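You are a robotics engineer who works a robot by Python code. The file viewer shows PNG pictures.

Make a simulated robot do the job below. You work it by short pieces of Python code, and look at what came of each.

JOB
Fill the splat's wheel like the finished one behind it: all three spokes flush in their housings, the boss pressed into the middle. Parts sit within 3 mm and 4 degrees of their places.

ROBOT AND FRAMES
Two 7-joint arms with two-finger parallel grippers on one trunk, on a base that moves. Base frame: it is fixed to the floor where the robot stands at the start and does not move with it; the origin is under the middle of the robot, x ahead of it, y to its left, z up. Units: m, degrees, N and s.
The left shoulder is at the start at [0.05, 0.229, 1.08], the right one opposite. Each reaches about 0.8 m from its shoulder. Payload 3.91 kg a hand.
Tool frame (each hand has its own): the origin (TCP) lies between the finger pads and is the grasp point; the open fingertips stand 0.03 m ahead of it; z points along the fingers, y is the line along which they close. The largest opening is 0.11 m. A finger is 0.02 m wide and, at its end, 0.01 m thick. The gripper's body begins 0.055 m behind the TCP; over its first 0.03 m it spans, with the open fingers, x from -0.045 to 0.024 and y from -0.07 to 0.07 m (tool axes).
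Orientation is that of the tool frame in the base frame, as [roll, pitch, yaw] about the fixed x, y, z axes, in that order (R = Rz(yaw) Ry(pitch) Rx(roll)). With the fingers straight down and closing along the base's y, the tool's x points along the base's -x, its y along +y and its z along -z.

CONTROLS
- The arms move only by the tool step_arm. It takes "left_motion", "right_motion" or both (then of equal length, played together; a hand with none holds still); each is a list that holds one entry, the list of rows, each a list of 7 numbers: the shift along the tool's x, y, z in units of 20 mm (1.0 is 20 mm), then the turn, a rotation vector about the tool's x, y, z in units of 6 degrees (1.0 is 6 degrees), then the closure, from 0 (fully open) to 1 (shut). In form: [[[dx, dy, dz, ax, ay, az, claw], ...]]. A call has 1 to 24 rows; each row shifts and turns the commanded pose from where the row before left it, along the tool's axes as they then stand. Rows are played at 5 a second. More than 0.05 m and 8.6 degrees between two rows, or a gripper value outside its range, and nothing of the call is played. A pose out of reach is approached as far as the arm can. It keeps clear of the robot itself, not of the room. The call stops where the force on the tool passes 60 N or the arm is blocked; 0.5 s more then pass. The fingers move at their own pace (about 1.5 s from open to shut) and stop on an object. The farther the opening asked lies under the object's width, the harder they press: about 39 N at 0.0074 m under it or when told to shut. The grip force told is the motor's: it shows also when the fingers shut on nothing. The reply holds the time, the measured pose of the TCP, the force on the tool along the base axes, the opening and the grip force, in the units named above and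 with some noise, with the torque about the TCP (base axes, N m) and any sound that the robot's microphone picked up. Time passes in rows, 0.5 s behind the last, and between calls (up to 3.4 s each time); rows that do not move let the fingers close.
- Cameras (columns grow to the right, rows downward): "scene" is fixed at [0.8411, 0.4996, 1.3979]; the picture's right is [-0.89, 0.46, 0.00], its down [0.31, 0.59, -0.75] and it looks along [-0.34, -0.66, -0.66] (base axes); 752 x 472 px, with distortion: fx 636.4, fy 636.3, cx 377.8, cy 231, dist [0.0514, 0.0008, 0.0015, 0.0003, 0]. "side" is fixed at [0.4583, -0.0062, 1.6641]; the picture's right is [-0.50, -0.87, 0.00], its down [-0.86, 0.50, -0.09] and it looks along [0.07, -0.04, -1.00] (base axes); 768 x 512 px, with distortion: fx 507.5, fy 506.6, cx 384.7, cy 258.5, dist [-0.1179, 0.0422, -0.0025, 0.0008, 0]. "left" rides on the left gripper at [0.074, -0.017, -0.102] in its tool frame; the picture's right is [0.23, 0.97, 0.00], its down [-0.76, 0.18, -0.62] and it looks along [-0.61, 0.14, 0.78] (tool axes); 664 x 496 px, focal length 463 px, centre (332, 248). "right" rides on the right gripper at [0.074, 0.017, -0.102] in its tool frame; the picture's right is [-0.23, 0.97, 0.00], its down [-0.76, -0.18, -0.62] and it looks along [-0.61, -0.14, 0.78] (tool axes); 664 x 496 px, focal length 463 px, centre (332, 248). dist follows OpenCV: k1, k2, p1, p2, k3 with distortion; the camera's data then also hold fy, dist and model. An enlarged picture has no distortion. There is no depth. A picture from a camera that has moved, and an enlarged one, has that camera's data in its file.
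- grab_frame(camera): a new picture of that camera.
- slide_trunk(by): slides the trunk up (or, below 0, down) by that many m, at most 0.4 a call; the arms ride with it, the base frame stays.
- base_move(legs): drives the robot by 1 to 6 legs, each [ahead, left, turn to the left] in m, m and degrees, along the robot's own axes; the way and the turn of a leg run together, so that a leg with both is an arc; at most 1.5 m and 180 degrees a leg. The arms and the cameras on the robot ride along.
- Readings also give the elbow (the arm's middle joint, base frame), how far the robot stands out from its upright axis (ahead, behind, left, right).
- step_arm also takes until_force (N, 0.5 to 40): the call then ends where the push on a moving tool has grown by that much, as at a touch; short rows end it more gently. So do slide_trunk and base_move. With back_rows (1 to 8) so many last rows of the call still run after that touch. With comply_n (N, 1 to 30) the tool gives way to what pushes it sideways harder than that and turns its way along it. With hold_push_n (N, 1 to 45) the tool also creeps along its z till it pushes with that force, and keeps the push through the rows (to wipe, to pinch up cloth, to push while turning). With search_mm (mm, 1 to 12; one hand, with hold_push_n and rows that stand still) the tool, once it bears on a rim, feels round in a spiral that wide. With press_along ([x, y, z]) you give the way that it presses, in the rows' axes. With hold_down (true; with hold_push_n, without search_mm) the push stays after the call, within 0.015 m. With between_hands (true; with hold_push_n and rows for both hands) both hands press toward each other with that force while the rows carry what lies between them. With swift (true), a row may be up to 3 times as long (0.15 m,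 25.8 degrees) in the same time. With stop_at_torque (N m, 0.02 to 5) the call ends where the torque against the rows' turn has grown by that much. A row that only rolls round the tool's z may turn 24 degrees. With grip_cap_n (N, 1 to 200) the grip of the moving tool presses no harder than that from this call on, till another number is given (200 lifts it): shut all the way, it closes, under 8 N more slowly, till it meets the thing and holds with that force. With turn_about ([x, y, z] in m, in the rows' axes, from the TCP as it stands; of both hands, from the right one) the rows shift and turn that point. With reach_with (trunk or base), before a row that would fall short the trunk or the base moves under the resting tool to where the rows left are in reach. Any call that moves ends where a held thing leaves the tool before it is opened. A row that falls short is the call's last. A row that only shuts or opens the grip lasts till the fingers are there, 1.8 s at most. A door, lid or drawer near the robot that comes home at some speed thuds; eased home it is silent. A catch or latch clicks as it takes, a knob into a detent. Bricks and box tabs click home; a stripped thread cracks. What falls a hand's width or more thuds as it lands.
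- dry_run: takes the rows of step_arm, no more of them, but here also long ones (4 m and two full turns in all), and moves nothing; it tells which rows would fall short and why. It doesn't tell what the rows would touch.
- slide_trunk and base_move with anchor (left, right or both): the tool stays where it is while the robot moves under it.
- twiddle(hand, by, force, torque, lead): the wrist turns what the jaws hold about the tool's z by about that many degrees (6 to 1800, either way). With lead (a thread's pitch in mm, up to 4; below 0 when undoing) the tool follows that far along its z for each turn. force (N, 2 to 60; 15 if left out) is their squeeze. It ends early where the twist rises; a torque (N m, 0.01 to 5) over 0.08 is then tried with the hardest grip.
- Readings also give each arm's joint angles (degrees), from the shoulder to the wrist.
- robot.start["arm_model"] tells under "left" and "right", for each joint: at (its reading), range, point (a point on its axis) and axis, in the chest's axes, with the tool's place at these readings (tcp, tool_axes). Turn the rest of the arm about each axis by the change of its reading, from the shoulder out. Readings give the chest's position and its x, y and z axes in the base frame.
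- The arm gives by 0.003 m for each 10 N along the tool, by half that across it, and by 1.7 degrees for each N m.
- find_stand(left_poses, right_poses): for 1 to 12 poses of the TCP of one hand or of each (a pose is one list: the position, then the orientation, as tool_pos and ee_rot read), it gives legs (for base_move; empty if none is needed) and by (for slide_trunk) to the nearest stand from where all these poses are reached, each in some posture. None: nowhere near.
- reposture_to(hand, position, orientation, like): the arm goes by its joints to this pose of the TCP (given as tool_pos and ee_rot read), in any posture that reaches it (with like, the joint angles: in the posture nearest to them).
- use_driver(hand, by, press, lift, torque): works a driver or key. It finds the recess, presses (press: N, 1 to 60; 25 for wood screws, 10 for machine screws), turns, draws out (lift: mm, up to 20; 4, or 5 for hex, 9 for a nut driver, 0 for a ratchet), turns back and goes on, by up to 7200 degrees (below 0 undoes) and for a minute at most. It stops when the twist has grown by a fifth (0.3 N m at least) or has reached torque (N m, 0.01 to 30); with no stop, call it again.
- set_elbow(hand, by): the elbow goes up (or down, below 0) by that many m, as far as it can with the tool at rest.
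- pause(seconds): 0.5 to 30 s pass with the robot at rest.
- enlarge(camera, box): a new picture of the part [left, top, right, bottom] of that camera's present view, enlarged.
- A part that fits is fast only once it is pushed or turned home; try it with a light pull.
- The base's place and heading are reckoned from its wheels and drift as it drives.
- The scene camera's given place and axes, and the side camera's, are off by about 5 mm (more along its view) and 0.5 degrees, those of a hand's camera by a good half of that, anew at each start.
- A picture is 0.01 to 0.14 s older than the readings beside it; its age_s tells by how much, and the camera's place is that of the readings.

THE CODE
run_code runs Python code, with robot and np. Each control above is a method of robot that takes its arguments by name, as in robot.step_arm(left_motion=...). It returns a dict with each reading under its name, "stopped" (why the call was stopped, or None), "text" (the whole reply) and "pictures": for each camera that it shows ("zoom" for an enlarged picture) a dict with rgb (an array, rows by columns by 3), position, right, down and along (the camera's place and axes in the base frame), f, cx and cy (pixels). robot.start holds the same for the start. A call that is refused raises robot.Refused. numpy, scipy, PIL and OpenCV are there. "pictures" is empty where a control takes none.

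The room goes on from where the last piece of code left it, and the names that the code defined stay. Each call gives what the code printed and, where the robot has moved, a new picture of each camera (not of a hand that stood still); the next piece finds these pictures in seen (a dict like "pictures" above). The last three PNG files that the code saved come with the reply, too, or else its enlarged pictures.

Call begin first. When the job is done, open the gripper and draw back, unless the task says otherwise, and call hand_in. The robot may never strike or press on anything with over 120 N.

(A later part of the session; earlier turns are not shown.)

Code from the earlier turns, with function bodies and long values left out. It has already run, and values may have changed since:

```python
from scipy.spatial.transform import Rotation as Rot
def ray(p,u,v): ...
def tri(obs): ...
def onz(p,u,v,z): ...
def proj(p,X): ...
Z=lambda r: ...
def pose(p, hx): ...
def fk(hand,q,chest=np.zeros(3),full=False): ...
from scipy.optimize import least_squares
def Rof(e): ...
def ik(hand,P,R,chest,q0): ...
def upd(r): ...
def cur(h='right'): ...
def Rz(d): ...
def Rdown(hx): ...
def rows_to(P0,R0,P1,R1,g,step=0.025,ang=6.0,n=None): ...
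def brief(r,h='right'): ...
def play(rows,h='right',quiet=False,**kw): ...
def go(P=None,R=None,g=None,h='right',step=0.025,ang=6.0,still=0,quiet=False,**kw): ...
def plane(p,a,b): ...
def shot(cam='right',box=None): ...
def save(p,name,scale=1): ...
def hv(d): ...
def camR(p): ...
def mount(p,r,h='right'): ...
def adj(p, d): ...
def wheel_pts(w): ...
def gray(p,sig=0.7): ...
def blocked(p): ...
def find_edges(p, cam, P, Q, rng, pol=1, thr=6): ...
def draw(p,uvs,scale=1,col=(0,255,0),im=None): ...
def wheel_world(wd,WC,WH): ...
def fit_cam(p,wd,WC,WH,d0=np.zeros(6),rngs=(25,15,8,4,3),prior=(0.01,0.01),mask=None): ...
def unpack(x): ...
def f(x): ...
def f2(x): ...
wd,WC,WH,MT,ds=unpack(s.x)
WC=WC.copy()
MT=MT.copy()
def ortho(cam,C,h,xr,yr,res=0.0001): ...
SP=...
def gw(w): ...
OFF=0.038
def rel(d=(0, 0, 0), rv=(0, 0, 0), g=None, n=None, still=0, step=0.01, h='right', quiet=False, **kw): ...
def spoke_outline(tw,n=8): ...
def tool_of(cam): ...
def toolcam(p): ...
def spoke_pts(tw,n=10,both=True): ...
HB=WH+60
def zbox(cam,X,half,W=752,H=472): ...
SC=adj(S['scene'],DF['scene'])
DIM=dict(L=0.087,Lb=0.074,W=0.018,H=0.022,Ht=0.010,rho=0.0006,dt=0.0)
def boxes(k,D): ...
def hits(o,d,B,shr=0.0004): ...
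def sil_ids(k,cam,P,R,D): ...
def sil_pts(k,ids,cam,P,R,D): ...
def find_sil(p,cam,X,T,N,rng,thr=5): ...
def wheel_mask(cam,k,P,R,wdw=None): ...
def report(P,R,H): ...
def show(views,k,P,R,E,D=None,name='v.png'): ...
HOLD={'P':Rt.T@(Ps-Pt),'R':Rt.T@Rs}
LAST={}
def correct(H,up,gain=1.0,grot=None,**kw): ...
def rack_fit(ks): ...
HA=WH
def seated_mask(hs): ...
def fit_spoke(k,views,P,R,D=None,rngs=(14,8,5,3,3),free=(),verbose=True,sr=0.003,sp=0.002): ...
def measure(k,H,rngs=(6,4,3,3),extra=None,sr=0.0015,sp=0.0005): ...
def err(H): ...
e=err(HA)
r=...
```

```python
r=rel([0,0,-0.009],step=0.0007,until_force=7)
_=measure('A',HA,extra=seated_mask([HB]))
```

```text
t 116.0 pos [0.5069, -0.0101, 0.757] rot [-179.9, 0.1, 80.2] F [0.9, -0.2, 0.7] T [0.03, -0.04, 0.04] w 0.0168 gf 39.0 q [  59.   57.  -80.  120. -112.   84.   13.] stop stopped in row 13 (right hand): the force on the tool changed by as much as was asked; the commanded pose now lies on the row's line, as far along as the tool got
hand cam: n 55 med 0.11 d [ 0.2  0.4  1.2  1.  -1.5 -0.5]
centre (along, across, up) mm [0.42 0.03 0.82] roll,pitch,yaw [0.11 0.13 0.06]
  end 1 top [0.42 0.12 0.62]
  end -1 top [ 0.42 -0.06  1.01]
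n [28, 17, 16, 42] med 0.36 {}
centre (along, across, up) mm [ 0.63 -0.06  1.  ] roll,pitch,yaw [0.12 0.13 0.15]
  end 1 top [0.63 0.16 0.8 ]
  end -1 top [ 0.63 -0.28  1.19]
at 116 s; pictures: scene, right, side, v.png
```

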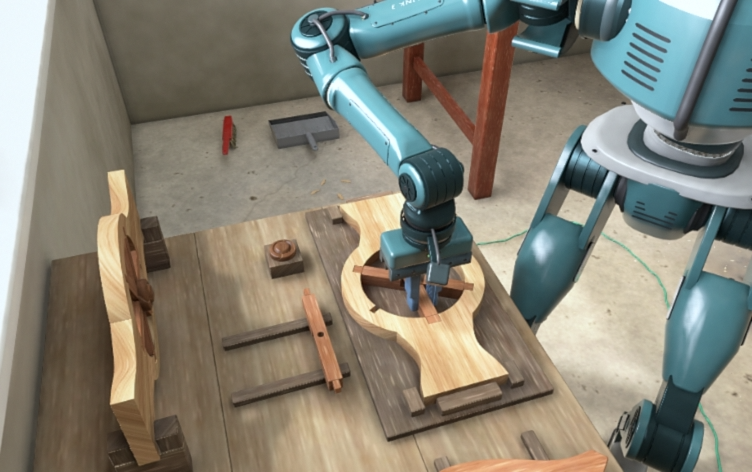

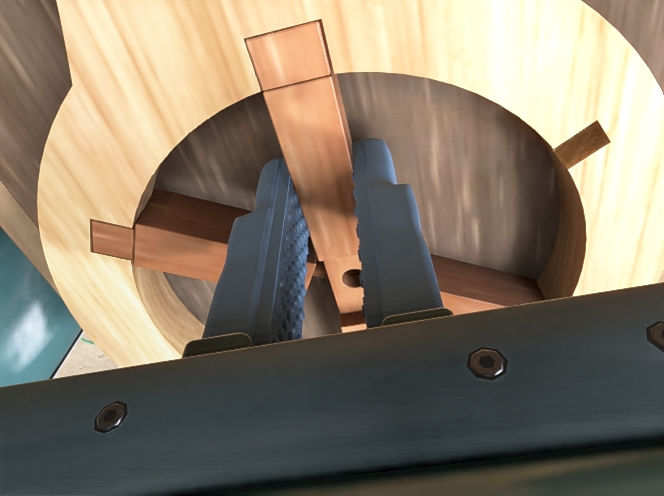

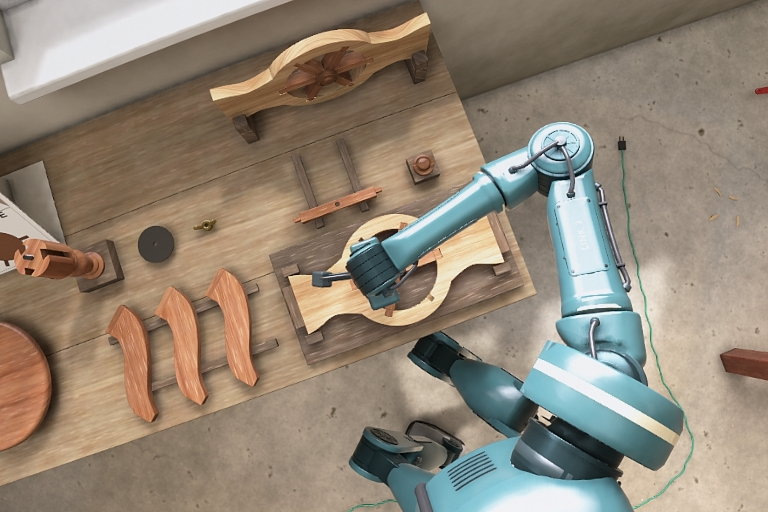

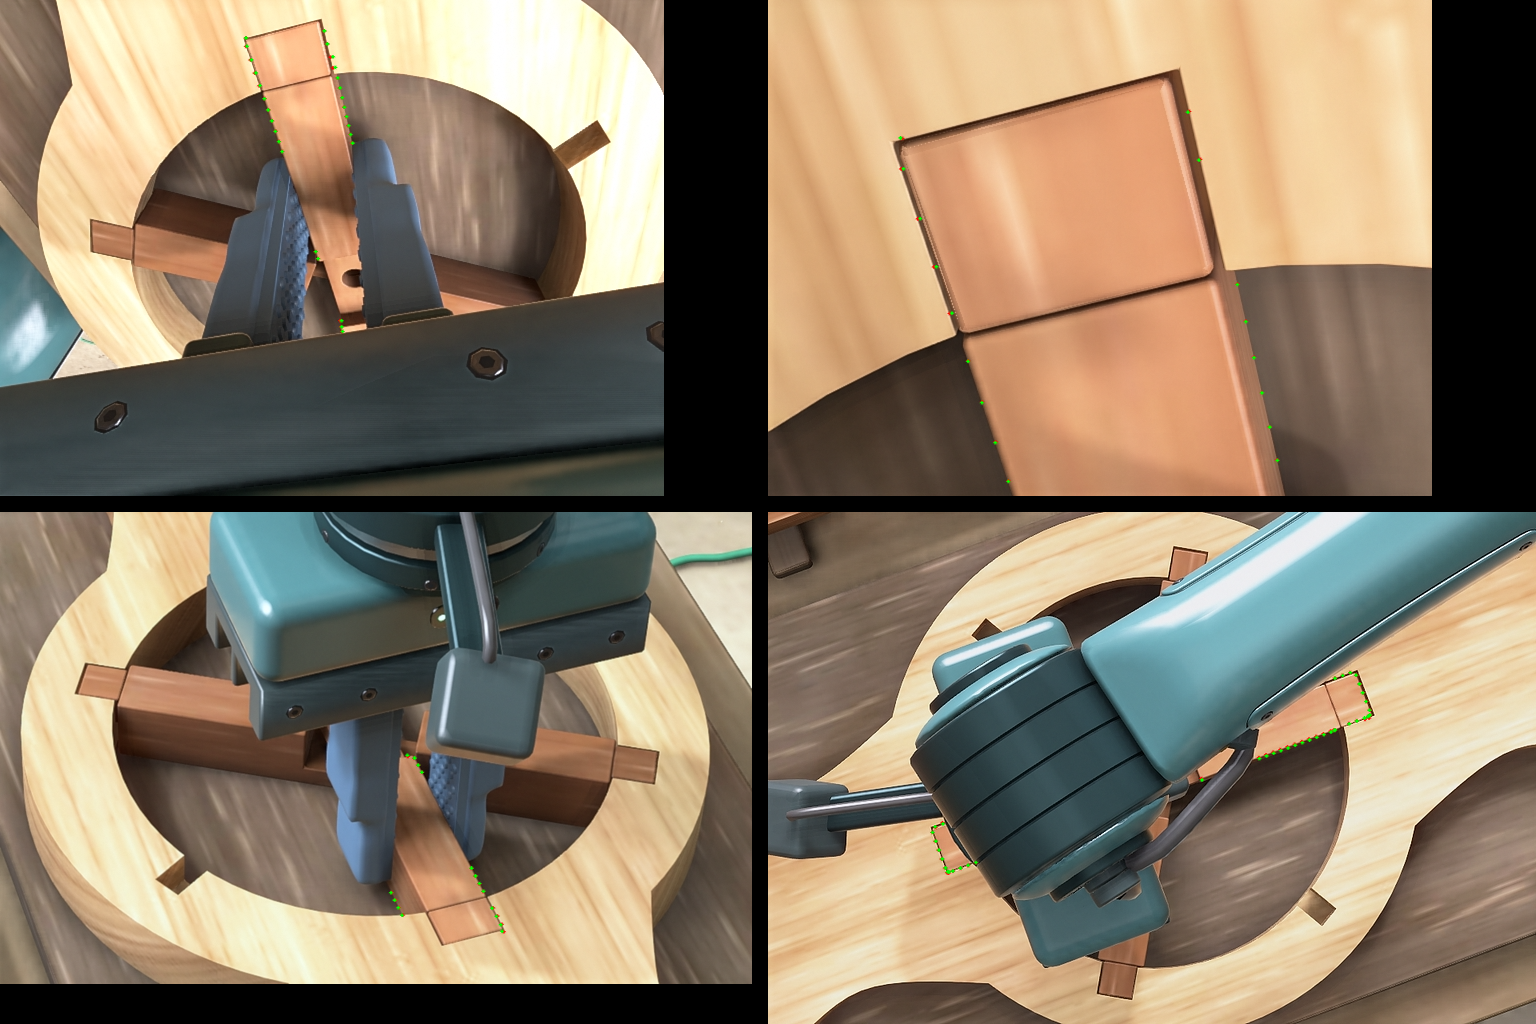

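```python
r=play([[0,0,0,0,0,0,gw(0.0245)]]*2)
r=rel([0,0,0.024],step=0.004,until_force=6)
r=rel([0,0,0.036],step=0.012)
Tg=SP['C']+hv(80.2)*OFF
r=go([Tg[0],Tg[1],0.815],Rdown(80.2),g=gw(0.036),step=0.02,ang=5)
r=go([Tg[0],Tg[1],0.785],Rdown(80.2),step=0.008,still=2)
def rack_fit(ks):
    p=shot('right');d=MT.copy()
    for rng in (10,6,4,3):
        E=[]
        for k in ks:
            cam=adj(p,d);ids=sil_ids(k,cam,SP[k],Rz(80.2),DIM);X,T_,N=sil_pts(k,ids,cam,SP[k],Rz(80.2),DIM)
            e,n,ok=find_sil(p,cam,X,T_,N,rng);E.append((X[ok],e[ok],n[ok]))
        X,e,n=[np.vstack(x) for x in zip(*E)];fs=max(.5,rng/5)
        def f(x):
            r_=((proj(adj(p,x),X)-e)*n).sum(1)/fs
            return np.r_[np.sign(r_)*np.sqrt(np.log1p(r_**2))*0.4,(x-MT)[:3]/0.001,(x-MT)[3:]/0.0015]
        s=least_squares(f,d,x_scale=1e-3);d=s.x
    print('n',len(X),((d-MT)*1000).round(1))
    save(draw(p,proj(adj(p,d),X),1),'v.png')
    return tool_of(adj(p,d))
Pt,Rt=rack_fit('C');print(Pt,Rot.from_matrix(Rt).as_euler('xyz',degrees=True),(Tg-Pt)*1000)
sB=shot('scene',zbox(SC,WC,78));save(sB,'a.png')
```

```text
t 116.5 pos [0.5068, -0.0101, 0.757] rot [-179.9, 0.1, 80.2] F [-0.2, -0.5, -0.3] T [0.0, 0.01, -0.01] w 0.0246 gf 0.1 q [  59.   57.  -80.  120. -112.   84.   13.] stop None
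t 118.1 pos [0.5085, -0.0113, 0.7821] rot [180.0, 0.1, 80.2] F [0.7, 0.2, 0.0] T [-0.02, -0.02, -0.01] w 0.0246 gf 0.0 q [  62.   58.  -78.  122. -110.   87.   13.] stop None
t 119.1 pos [0.5076, -0.0093, 0.8168] rot [180.0, 0.1, 80.2] F [-0.1, -1.3, 0.8] T [0.01, 0.02, 0.03] w 0.0246 gf 0.0 q [  65.   58.  -76.  124. -105.   91.   14.] stop None
t 121.3 pos [0.6681, 0.0253, 0.8145] rot [-179.6, 0.2, 80.4] F [0.2, 0.0, 0.4] T [0.03, 0.0, 0.0] w 0.0357 gf 0.1 q [  70.   46.  -74.   85. -103.   91.  -13.] stop None
t 122.6 pos [0.6661, 0.0216, 0.7857] rot [-179.8, -0.3, 80.1] F [-0.3, -0.1, 0.6] T [0.0, 0.03, 0.01] w 0.0357 gf 0.0 q [  68.   46.  -75.   85. -105.   87.  -13.] stop None
n 49 [ 1.1 -0.7 -0.4  0.3  0.7 -0.2]
[0.667  0.0219 0.7864] [179.9832  -0.3252  80.2029] [  0.0499   2.0158 -43.7813]
at 123 s; pictures: scene, right, side, v.png, a.png
```

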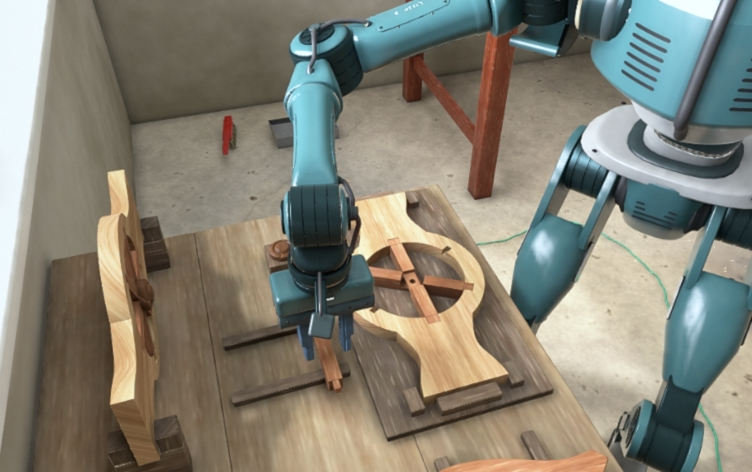

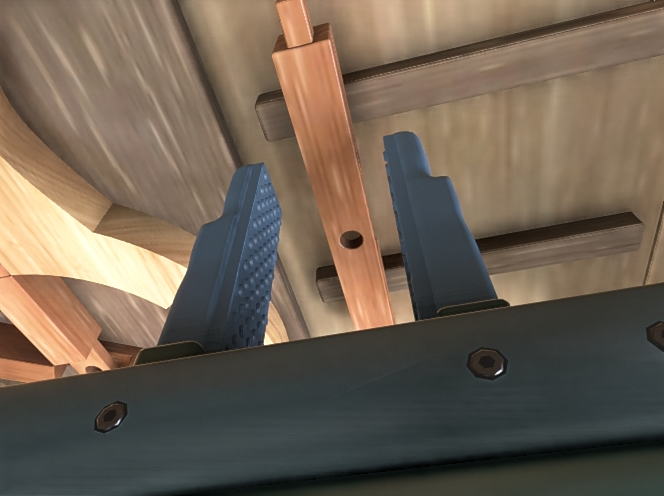

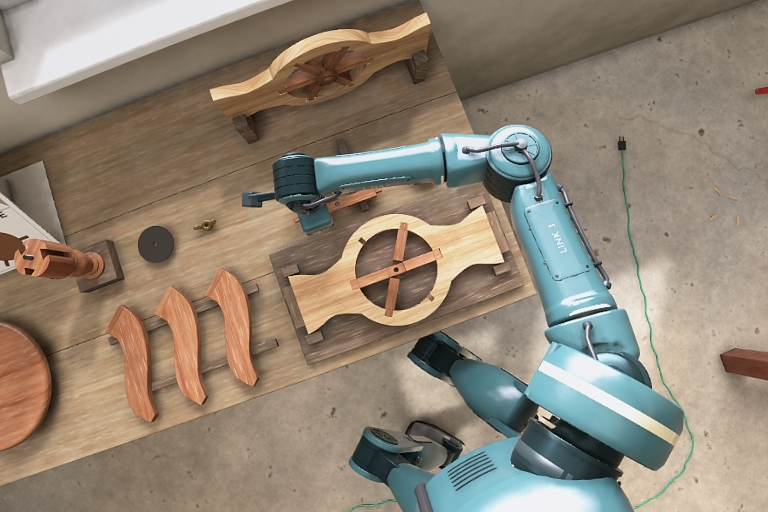

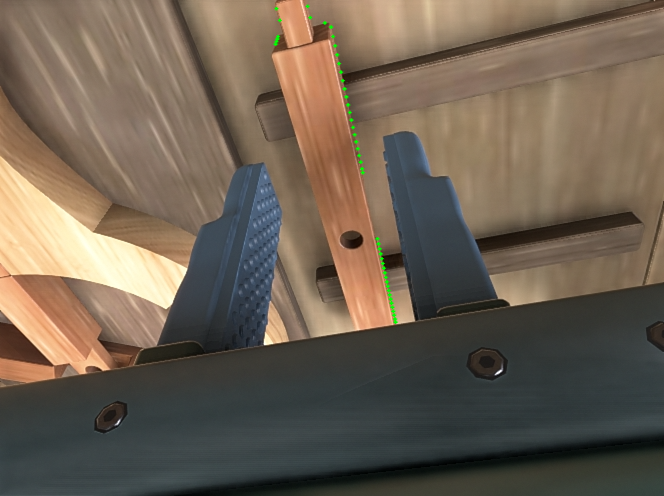

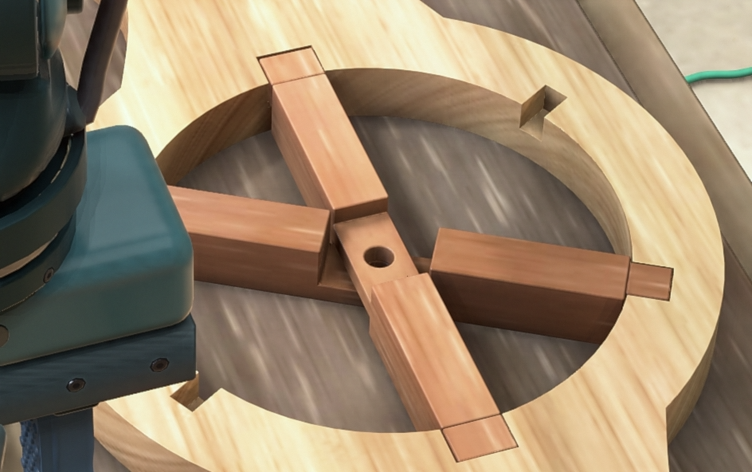

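```python
_boxes=boxes
def boxes(k,D):
    B=_boxes(k,D)
    if k=='C': B[0]=(np.array([-0.0165,-D['W']/2,-D['H']/3]),np.array([0.0165,D['W']/2,0]),'mid')
    return B
Pt,Rt=rack_fit('C');print(Pt,Rot.from_matrix(Rt).as_euler('xyz',degrees=True),(Tg-Pt)*1000)
want=Tg+[0,0,0.015]
r=rel((want-Pt)*[0.8,0.8,1],rv=np.degrees(Rot.from_matrix(Rdown(80.2)@Rt.T).as_rotvec())*0.6,step=0.004,until_force=6)
Pt,Rt=rack_fit('C');print(Pt,Rot.from_matrix(Rt).as_euler('xyz',degrees=True),Rz(80.2).T@(want-Pt)*1000)
if not r['stopped'] and np.linalg.norm(want-Pt)<0.003:
    HOLD['P']=Rt.T@(SP['C']-Pt);HOLD['P'][1]=0;HOLD['R']=np.diag([1,-1,-1.]);print(HOLD['P'])
    r=play([[0,0,0,0,0,0,gw(0.022)]])
    r=play([[0,0,0,0,0,0,1.0]]*3)
    r=rel([0,0,0.012],step=0.003)
    r=rel([0,0,0.045],step=0.01)
    HC=WH-60
    Tg=WC+hv(HC)*OFF
    r=go([Tg[0],Tg[1],0.815],Rdown(HC),step=0.02,ang=5)
    r=go([Tg[0],Tg[1],0.788],Rdown(HC),step=0.007,still=2)
    _=measure('C',HC,extra=seated_mask([HB,HA]),rngs=(12,8,5,3,3),sr=0.003,sp=0.002)
```

```text
n 85 [ 1.1 -1.2  0.4  0.5  0.5 -0.5]
[0.667  0.0219 0.7854] [179.997   -0.3365  80.2099] [  0.0033   2.0625 -42.7909]
t 124.5 pos [0.667, 0.0228, 0.7568] rot [179.6, -0.1, 80.1] F [-0.1, -0.1, -0.1] T [-0.01, -0.01, -0.01] w 0.0357 gf 0.0 q [  65.   45.  -76.   83. -107.   84.  -14.] stop None
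n 71 [ 0.9 -1.4  0.5  0.4  0.2 -0.1]
[0.6677 0.0225 0.7568] [179.5954  -0.154   80.1702] [1.2589 0.9432 0.7751]
[-0.0368  0.      0.0141]
t 125.1 pos [0.667, 0.0228, 0.7567] rot [179.6, -0.1, 80.1] F [0.3, 0.6, -0.3] T [0.01, 0.02, -0.01] w 0.0214 gf 0.1 q [  65.   45.  -76.   83. -107.   84.  -14.] stop None
t 126.1 pos [0.667, 0.0228, 0.7567] rot [179.6, -0.1, 80.1] F [0.2, -0.4, -0.4] T [0.01, -0.01, 0.0] w 0.0168 gf 38.6 q [  65.   45.  -76.   83. -107.   84.  -14.] stop None
t 127.2 pos [0.6664, 0.0237, 0.7702] rot [179.6, -0.1, 80.1] F [0.4, -0.2, -0.5] T [-0.02, 0.01, -0.01] w 0.0168 gf 39.5 q [  66.   45.  -75.   84. -107.   86.  -13.] stop None
t 128.6 pos [0.6658, 0.024, 0.8161] rot [179.6, -0.1, 80.0] F [-0.8, -0.4, 0.6] T [0.01, 0.0, 0.0] w 0.0168 gf 39.3 q [  70.   46.  -74.   86. -104.   91.  -12.] stop None
t 131.5 pos [0.5375, -0.0359, 0.8143] rot [180.0, 0.2, 20.2] F [0.0, 0.7, -0.6] T [0.02, -0.03, 0.02] w 0.0168 gf 38.3 q [  60.   62.  -70.  121. -105.   91.   66.] stop None
t 132.8 pos [0.5394, -0.0337, 0.7888] rot [180.0, 0.2, 20.3] F [-0.4, 0.6, -0.2] T [0.01, -0.03, 0.0] w 0.0168 gf 39.0 q [  58.   62.  -72.  119. -108.   88.   65.] stop None
hand cam: n 40 med 0.06 d [ 0.  -0.8  1.3  0.6  0.8 -1.9]
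centre (along, across, up) mm [ 2.4   0.45 31.48] roll,pitch,yaw [0.07 0.18 0.14]
  end 1 top [ 2.4   0.66 31.2 ]
  end -1 top [ 2.4   0.25 31.75]
n [36, 33, 59, 62] med 0.36 {}
centre (along, across, up) mm [ 2.23  0.85 31.55] roll,pitch,yaw [-0.09  0.28 -0.17]
  end 1 top [ 2.23  0.6  31.13]
  end -1 top [ 2.23  1.1  31.97]
at 133 s; pictures: scene, right, side, v.png
```

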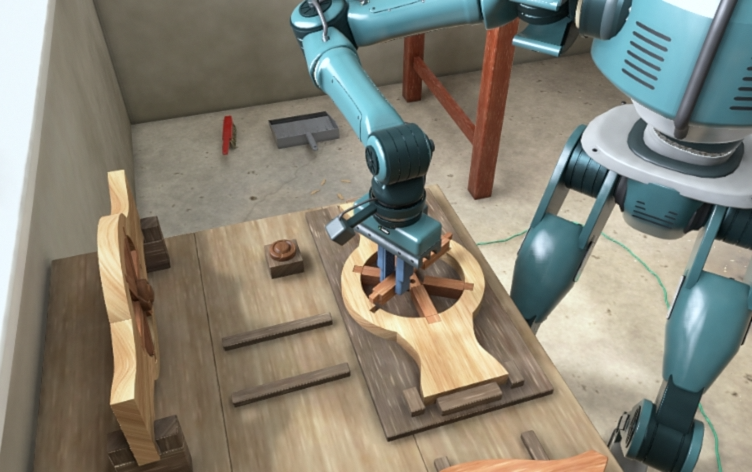

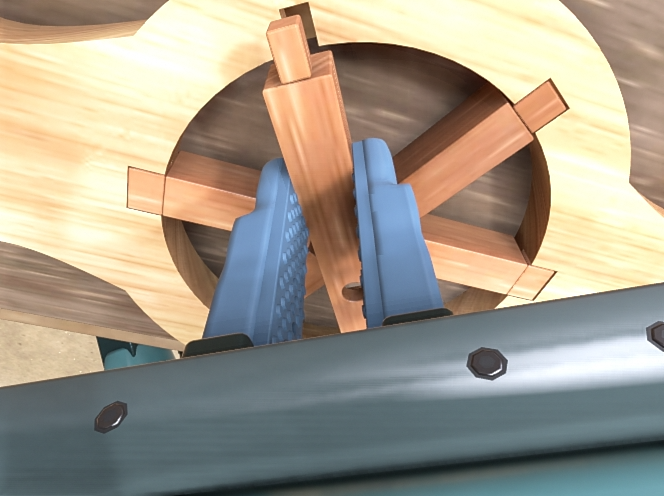

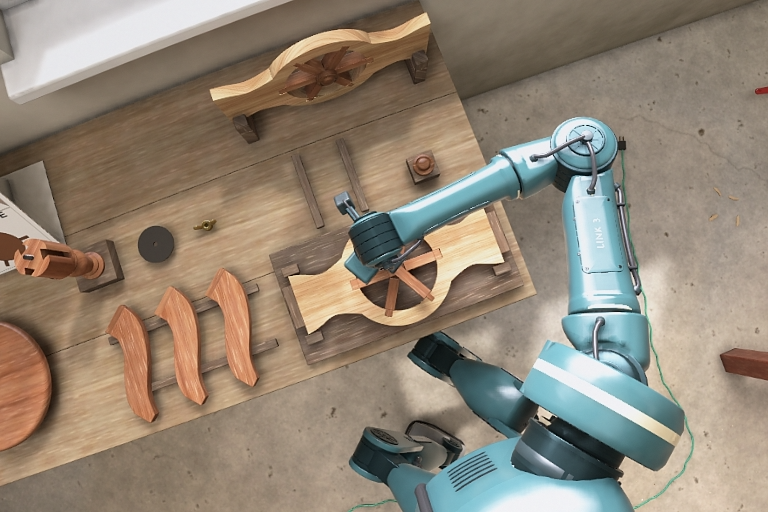

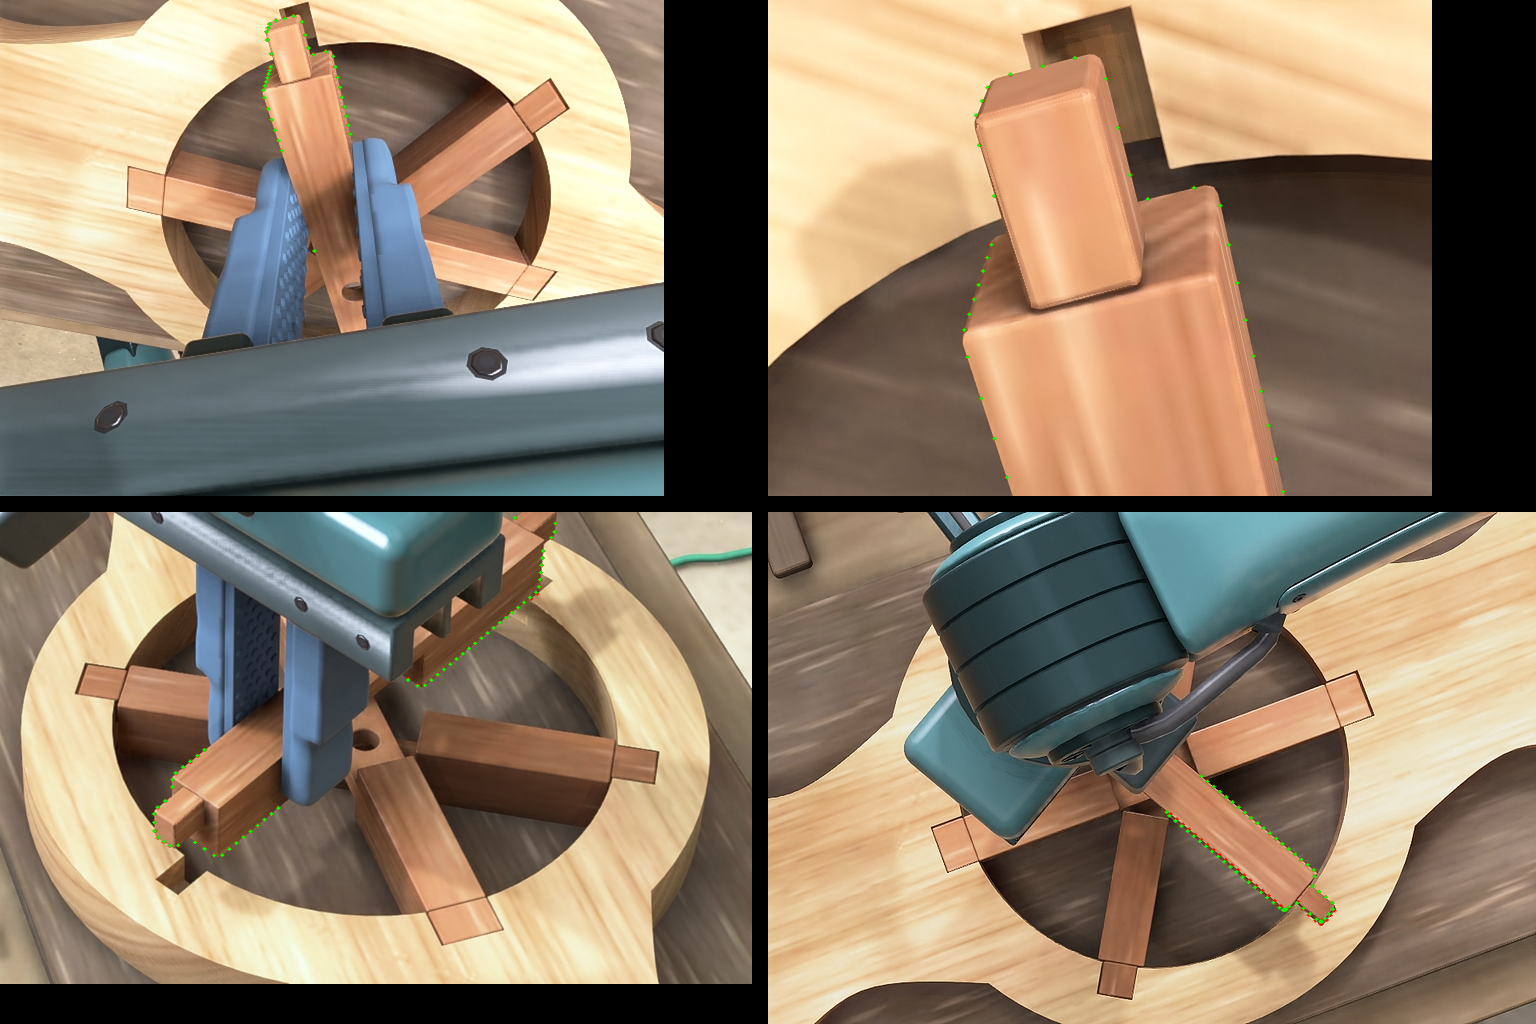

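```python
_=measure('C',HC,rngs=(8,5,3,3),sr=0.003,sp=0.002)
HOLD['P']=LAST['Rt'].T@(LAST['Ps']-LAST['Pt']);HOLD['R']=LAST['Rt'].T@LAST['Rs'];print(HOLD['P'],Rot.from_matrix(HOLD['R']).as_euler('xyz',degrees=True))
r=correct(HC,0.0245,gain=0.7,grot=0.3,step=0.0015,still=2)
_=measure('C',HC,sr=0.003,sp=0.001)
```

```text
hand cam: n 97 med 0.11 d [ 0.  -0.5  1.4  2.1  0.8 -1.3]
centre (along, across, up) mm [ 2.34  0.48 31.43] roll,pitch,yaw [0.03 0.1  0.11]
  end 1 top [ 2.34  0.65 31.28]
  end -1 top [ 2.34  0.31 31.59]
n [36, 33, 59, 61] med 0.36 {}
centre (along, across, up) mm [ 2.18  0.84 31.51] roll,pitch,yaw [-0.13  0.23 -0.15]
  end 1 top [ 2.18  0.61 31.17]
  end -1 top [ 2.18  1.08 31.86]
[-0.0369 -0.0004  0.014 ] [179.8354  -0.1275   0.2654]
move [-1.25 -1.07 -6.97] [ 0.06 -0.05  0.05]
t 134.3 pos [0.5372, -0.035, 0.7802] rot [180.0, 0.2, 20.3] F [0.8, -0.2, 0.1] T [0.02, 0.0, 0.0] w 0.0168 gf 39.0 q [  57.   61.  -73.  119. -109.   87.   65.] stop None
hand cam: n 94 med 0.17 d [ 0.1 -1.6  0.8  0.2  1.4 -0.9]
centre (along, across, up) mm [ 0.42  1.   23.19] roll,pitch,yaw [-0.19  0.4  -0.17]
  end 1 top [ 0.42  0.75 22.58]
  end -1 top [ 0.43  1.26 23.8 ]
n [36, 33, 66, 61] med 0.32 {}
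centre (along, across, up) mm [ 0.4   0.99 23.04] roll,pitch,yaw [-0.3   0.37 -0.12]
  end 1 top [ 0.39  0.8  22.48]
  end -1 top [ 0.4   1.17 23.6 ]
at 134 s; pictures: scene, right, side, v.png
```

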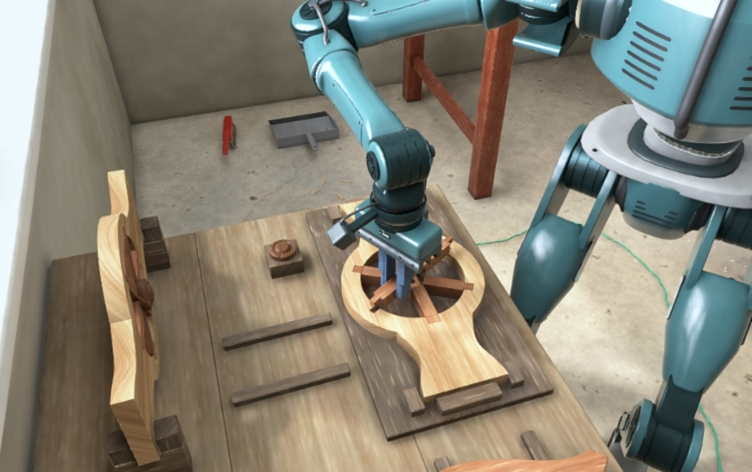

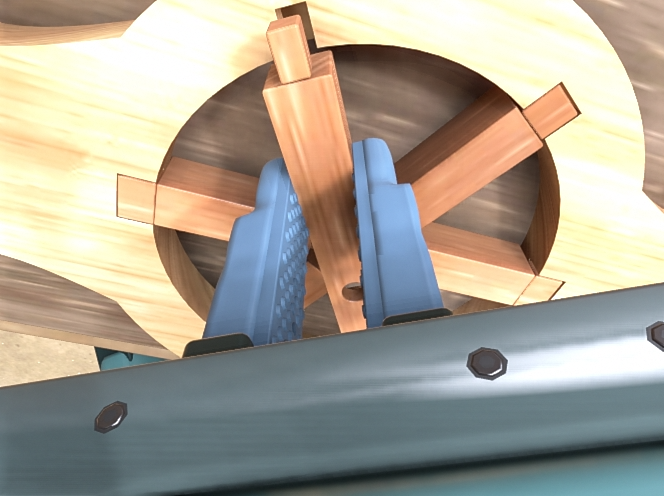

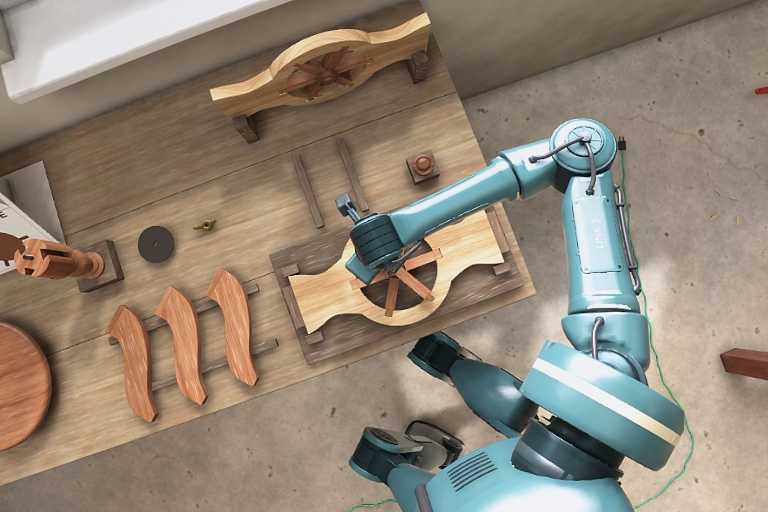

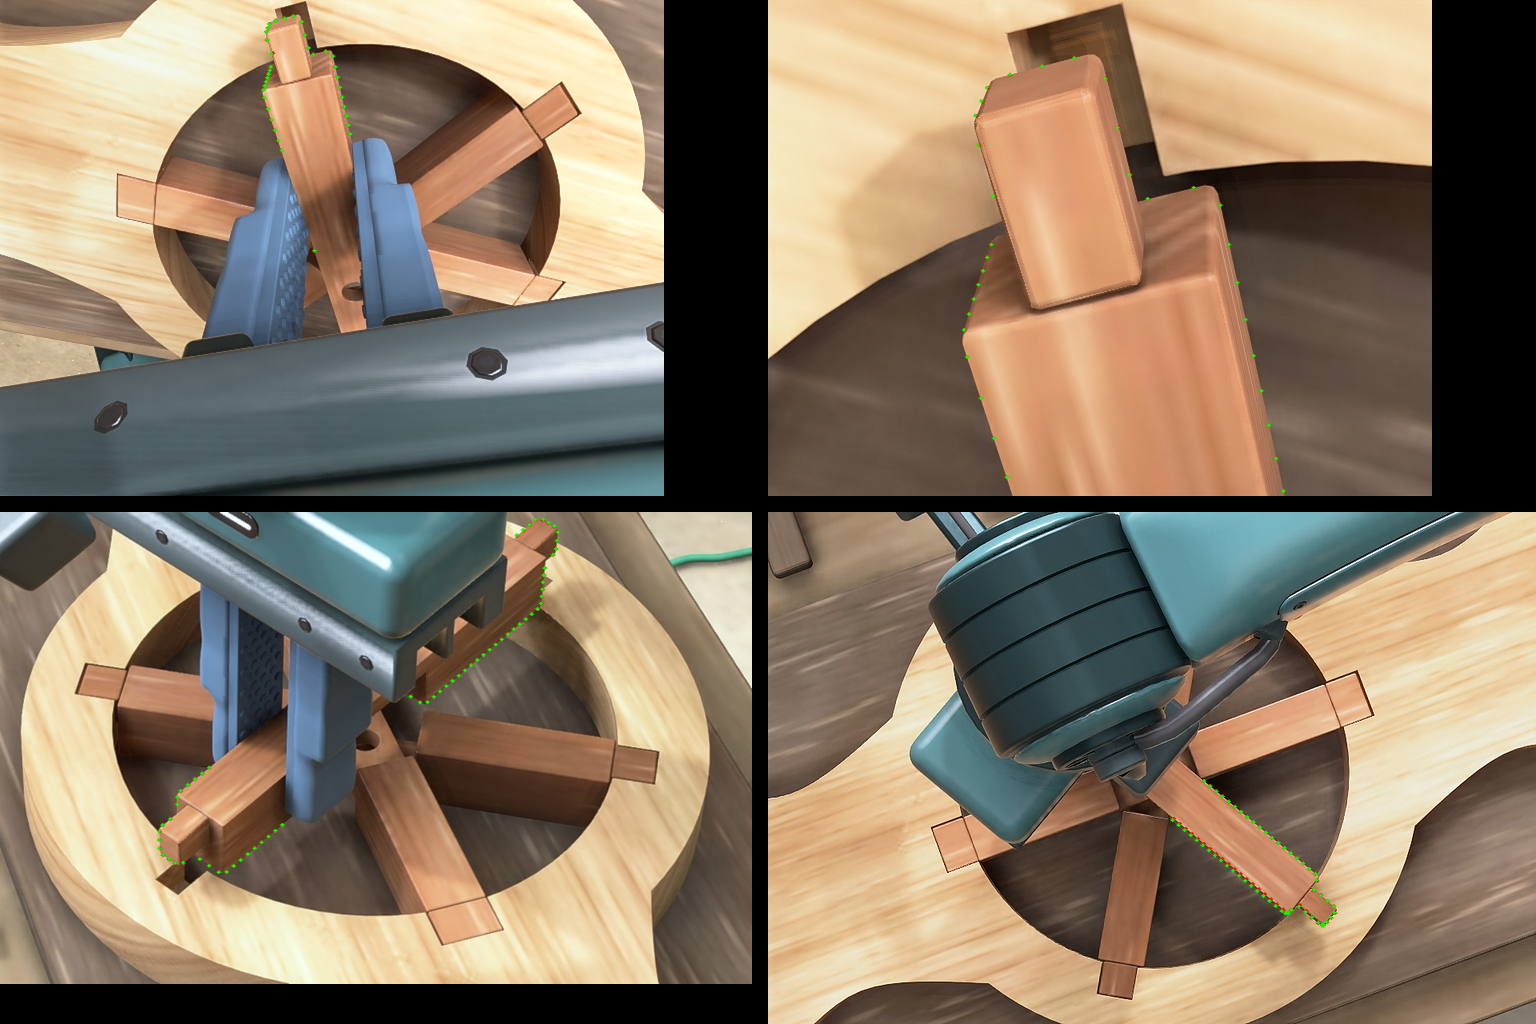

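```python
r=correct(HC,0.0225,gain=0.6,grot=0.3,n=3,still=2)
_=measure('C',HC,sr=0.003,sp=0.001)
if np.abs(err(HC)[:2]).max()<0.6:
    r=correct(HC,0.0160,gain=0.5,grot=0.3,step=0.0012,until_force=4,still=2)
    _=measure('C',HC,sr=0.003,sp=0.001)
```

```text
move [-0.04 -0.65 -0.47] [ 0.12 -0.07  0.04]
t 135.4 pos [0.5354, -0.0342, 0.7803] rot [-179.7, -0.2, 20.2] F [0.1, 0.2, 0.2] T [-0.01, -0.02, 0.02] w 0.0168 gf 38.9 q [  57.   62.  -73.  119. -109.   86.   65.] stop None
hand cam: n 84 med 0.11 d [-0.   0.5  0.5 -2.  -2.3  2. ]
centre (along, across, up) mm [-0.28  0.47 23.04] roll,pitch,yaw [ 0.22 -0.01 -0.23]
  end 1 top [-0.28  0.12 23.06]
  end -1 top [-0.28  0.83 23.02]
n [36, 33, 66, 62] med 0.4 {}
centre (along, across, up) mm [-0.35  0.49 22.73] roll,pitch,yaw [ 0.07  0.02 -0.17]
  end 1 top [-0.35  0.23 22.7 ]
  end -1 top [-0.35  0.74 22.77]
move [ 0.23 -0.13 -6.73] [-0.02 -0.01  0.05]
t 137.2 pos [0.5367, -0.034, 0.7743] rot [-179.7, -0.1, 20.2] F [-0.2, 0.1, -0.8] T [0.01, -0.03, -0.03] w 0.0168 gf 38.7 q [  56.   62.  -73.  119. -110.   86.   65.] stop None
hand cam: n 85 med 0.2 d [ 1.  -0.5  0.8 -0.9  1.5 -0. ]
centre (along, across, up) mm [ 0.1   0.5  17.15] roll,pitch,yaw [ 0.11  0.09 -0.14]
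  end 1 top [ 0.1   0.29 17.01]
  end -1 top [ 0.1   0.71 17.29]
n [36, 32, 61, 62] med 0.32 {}
centre (along, across, up) mm [ 0.1   0.48 17.02] roll,pitch,yaw [ 0.01  0.03 -0.08]
  end 1 top [ 0.1   0.36 16.97]
  end -1 top [ 0.1   0.61 17.07]
at 137 s; pictures: scene, right, side, v.png
```

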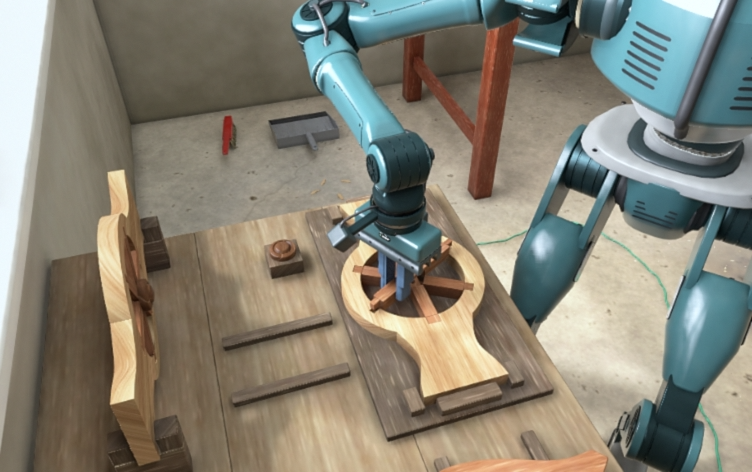

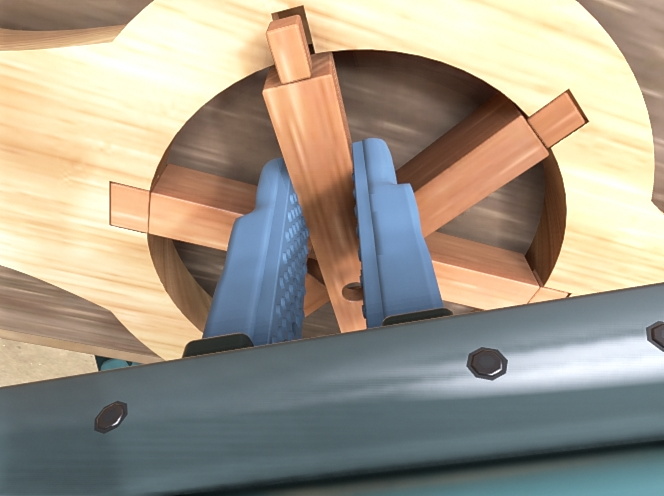

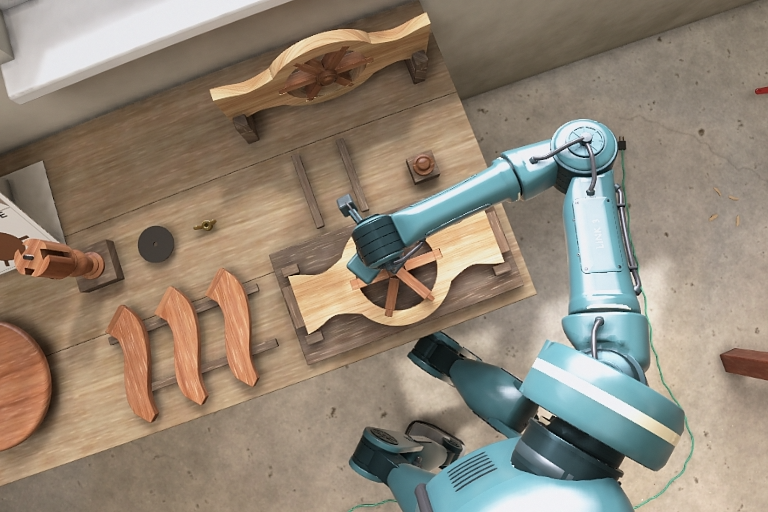

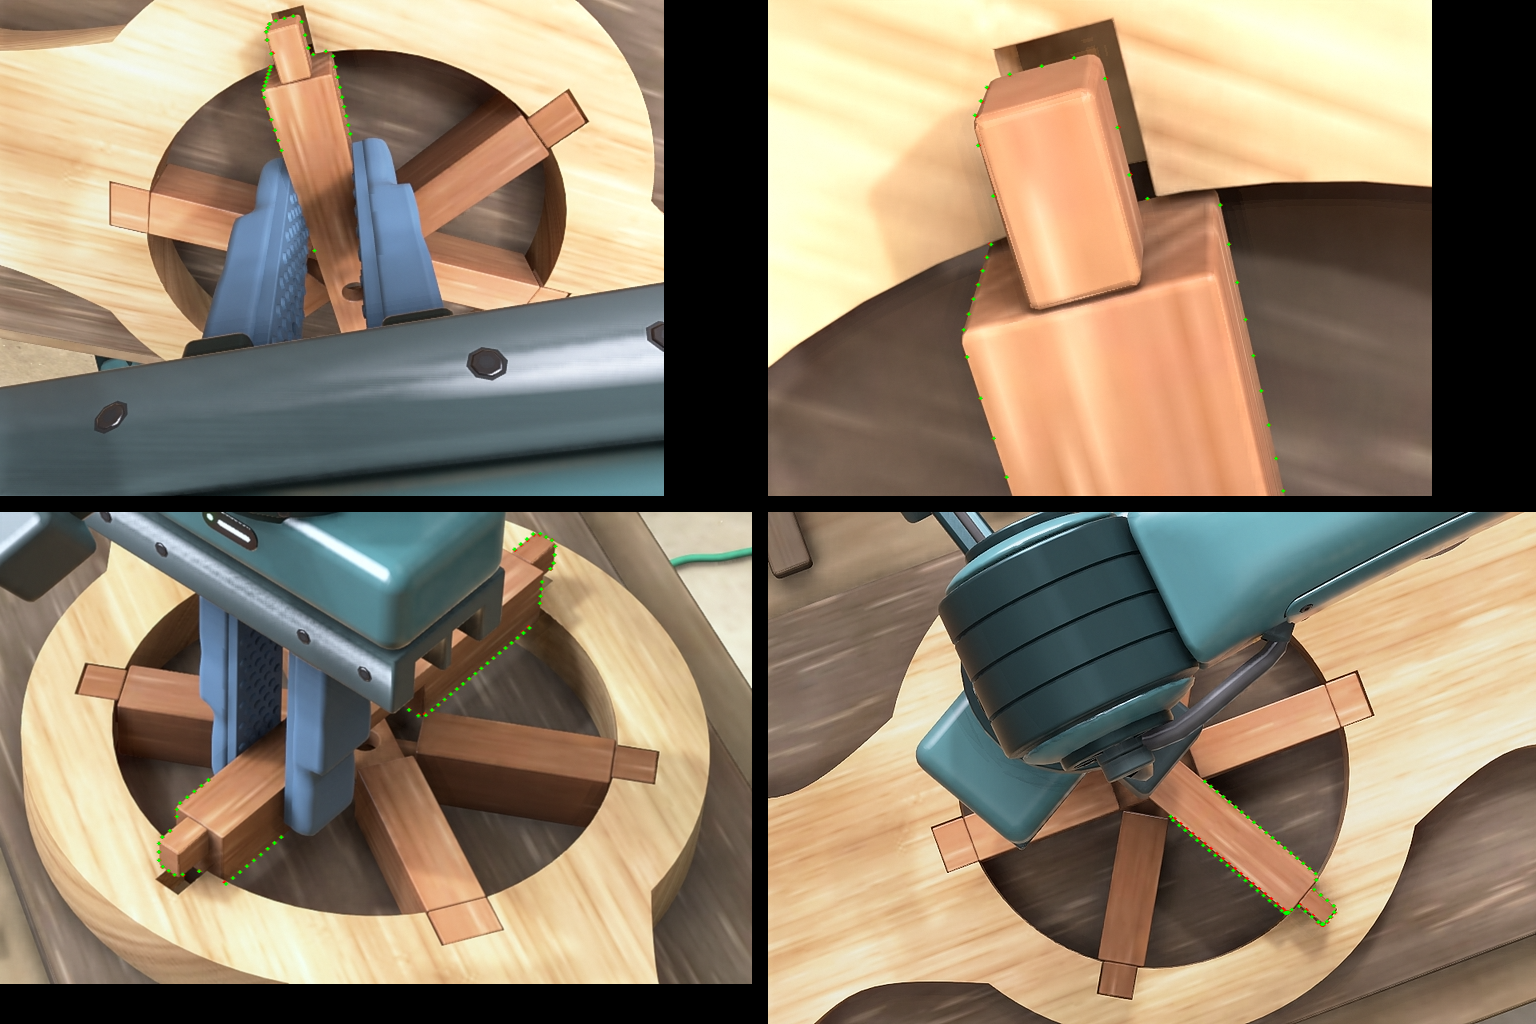

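```python
r=correct(HC,0.0118,gain=0.75,grot=0.5,step=0.0008,until_force=4,still=1)
_=measure('C',HC,sr=0.003,sp=0.001)
e=err(HC)
if not r['stopped'] and abs(e[0])<0.45 and abs(e[1])<0.3:
    r=correct(HC,0.008,gain=0.5,grot=0.3,step=0.0007,until_force=4,still=1)
    _=measure('C',HC,sr=0.003,sp=0.001)
```

```text
move [ 0.04 -0.34 -5.21] [ 0.   -0.02  0.04]
t 139.0 pos [0.5354, -0.0352, 0.7688] rot [-179.7, -0.1, 20.2] F [1.2, 0.4, -0.2] T [0.01, -0.02, 0.02] w 0.0168 gf 39.0 q [  55.   62.  -73.  118. -111.   85.   65.] stop None
hand cam: n 77 med 0.1 d [-0.4 -0.3  1.1 -0.3 -0.9 -0.4]
centre (along, across, up) mm [-0.19  0.19 11.63] roll,pitch,yaw [ 0.23  0.01 -0.18]
  end 1 top [-0.19 -0.08 11.61]
  end -1 top [-0.19  0.46 11.65]
n [35, 29, 56, 62] med 0.35 {}
centre (along, across, up) mm [-0.2   0.16 11.6 ] roll,pitch,yaw [ 0.07  0.08 -0.09]
  end 1 top [-0.2   0.03 11.48]
  end -1 top [-0.2   0.29 11.71]
move [ 0.11 -0.02 -3.58] [-0.01 -0.03  0.03]
t 140.6 pos [0.5374, -0.0358, 0.7657] rot [-179.7, -0.2, 20.2] F [0.6, -0.1, 0.7] T [-0.05, 0.0, -0.01] w 0.0168 gf 39.0 q [  55.   62.  -73.  118. -111.   84.   65.] stop None
hand cam: n 77 med 0.11 d [ 0.8  0.6  0.9 -0.2 -1.3 -1.8]
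centre (along, across, up) mm [-0.22  0.07  8.02] roll,pitch,yaw [ 0.23 -0.05 -0.22]
  end 1 top [-0.23 -0.26  8.09]
  end -1 top [-0.22  0.4   7.94]
n [33, 28, 52, 62] med 0.33 {}
centre (along, across, up) mm [-0.21 -0.03  8.1 ] roll,pitch,yaw [ 0.09 -0.02 -0.08]
  end 1 top [-0.21 -0.15  8.14]
  end -1 top [-0.21  0.09  8.07]
at 141 s; pictures: scene, right, side, v.png
```

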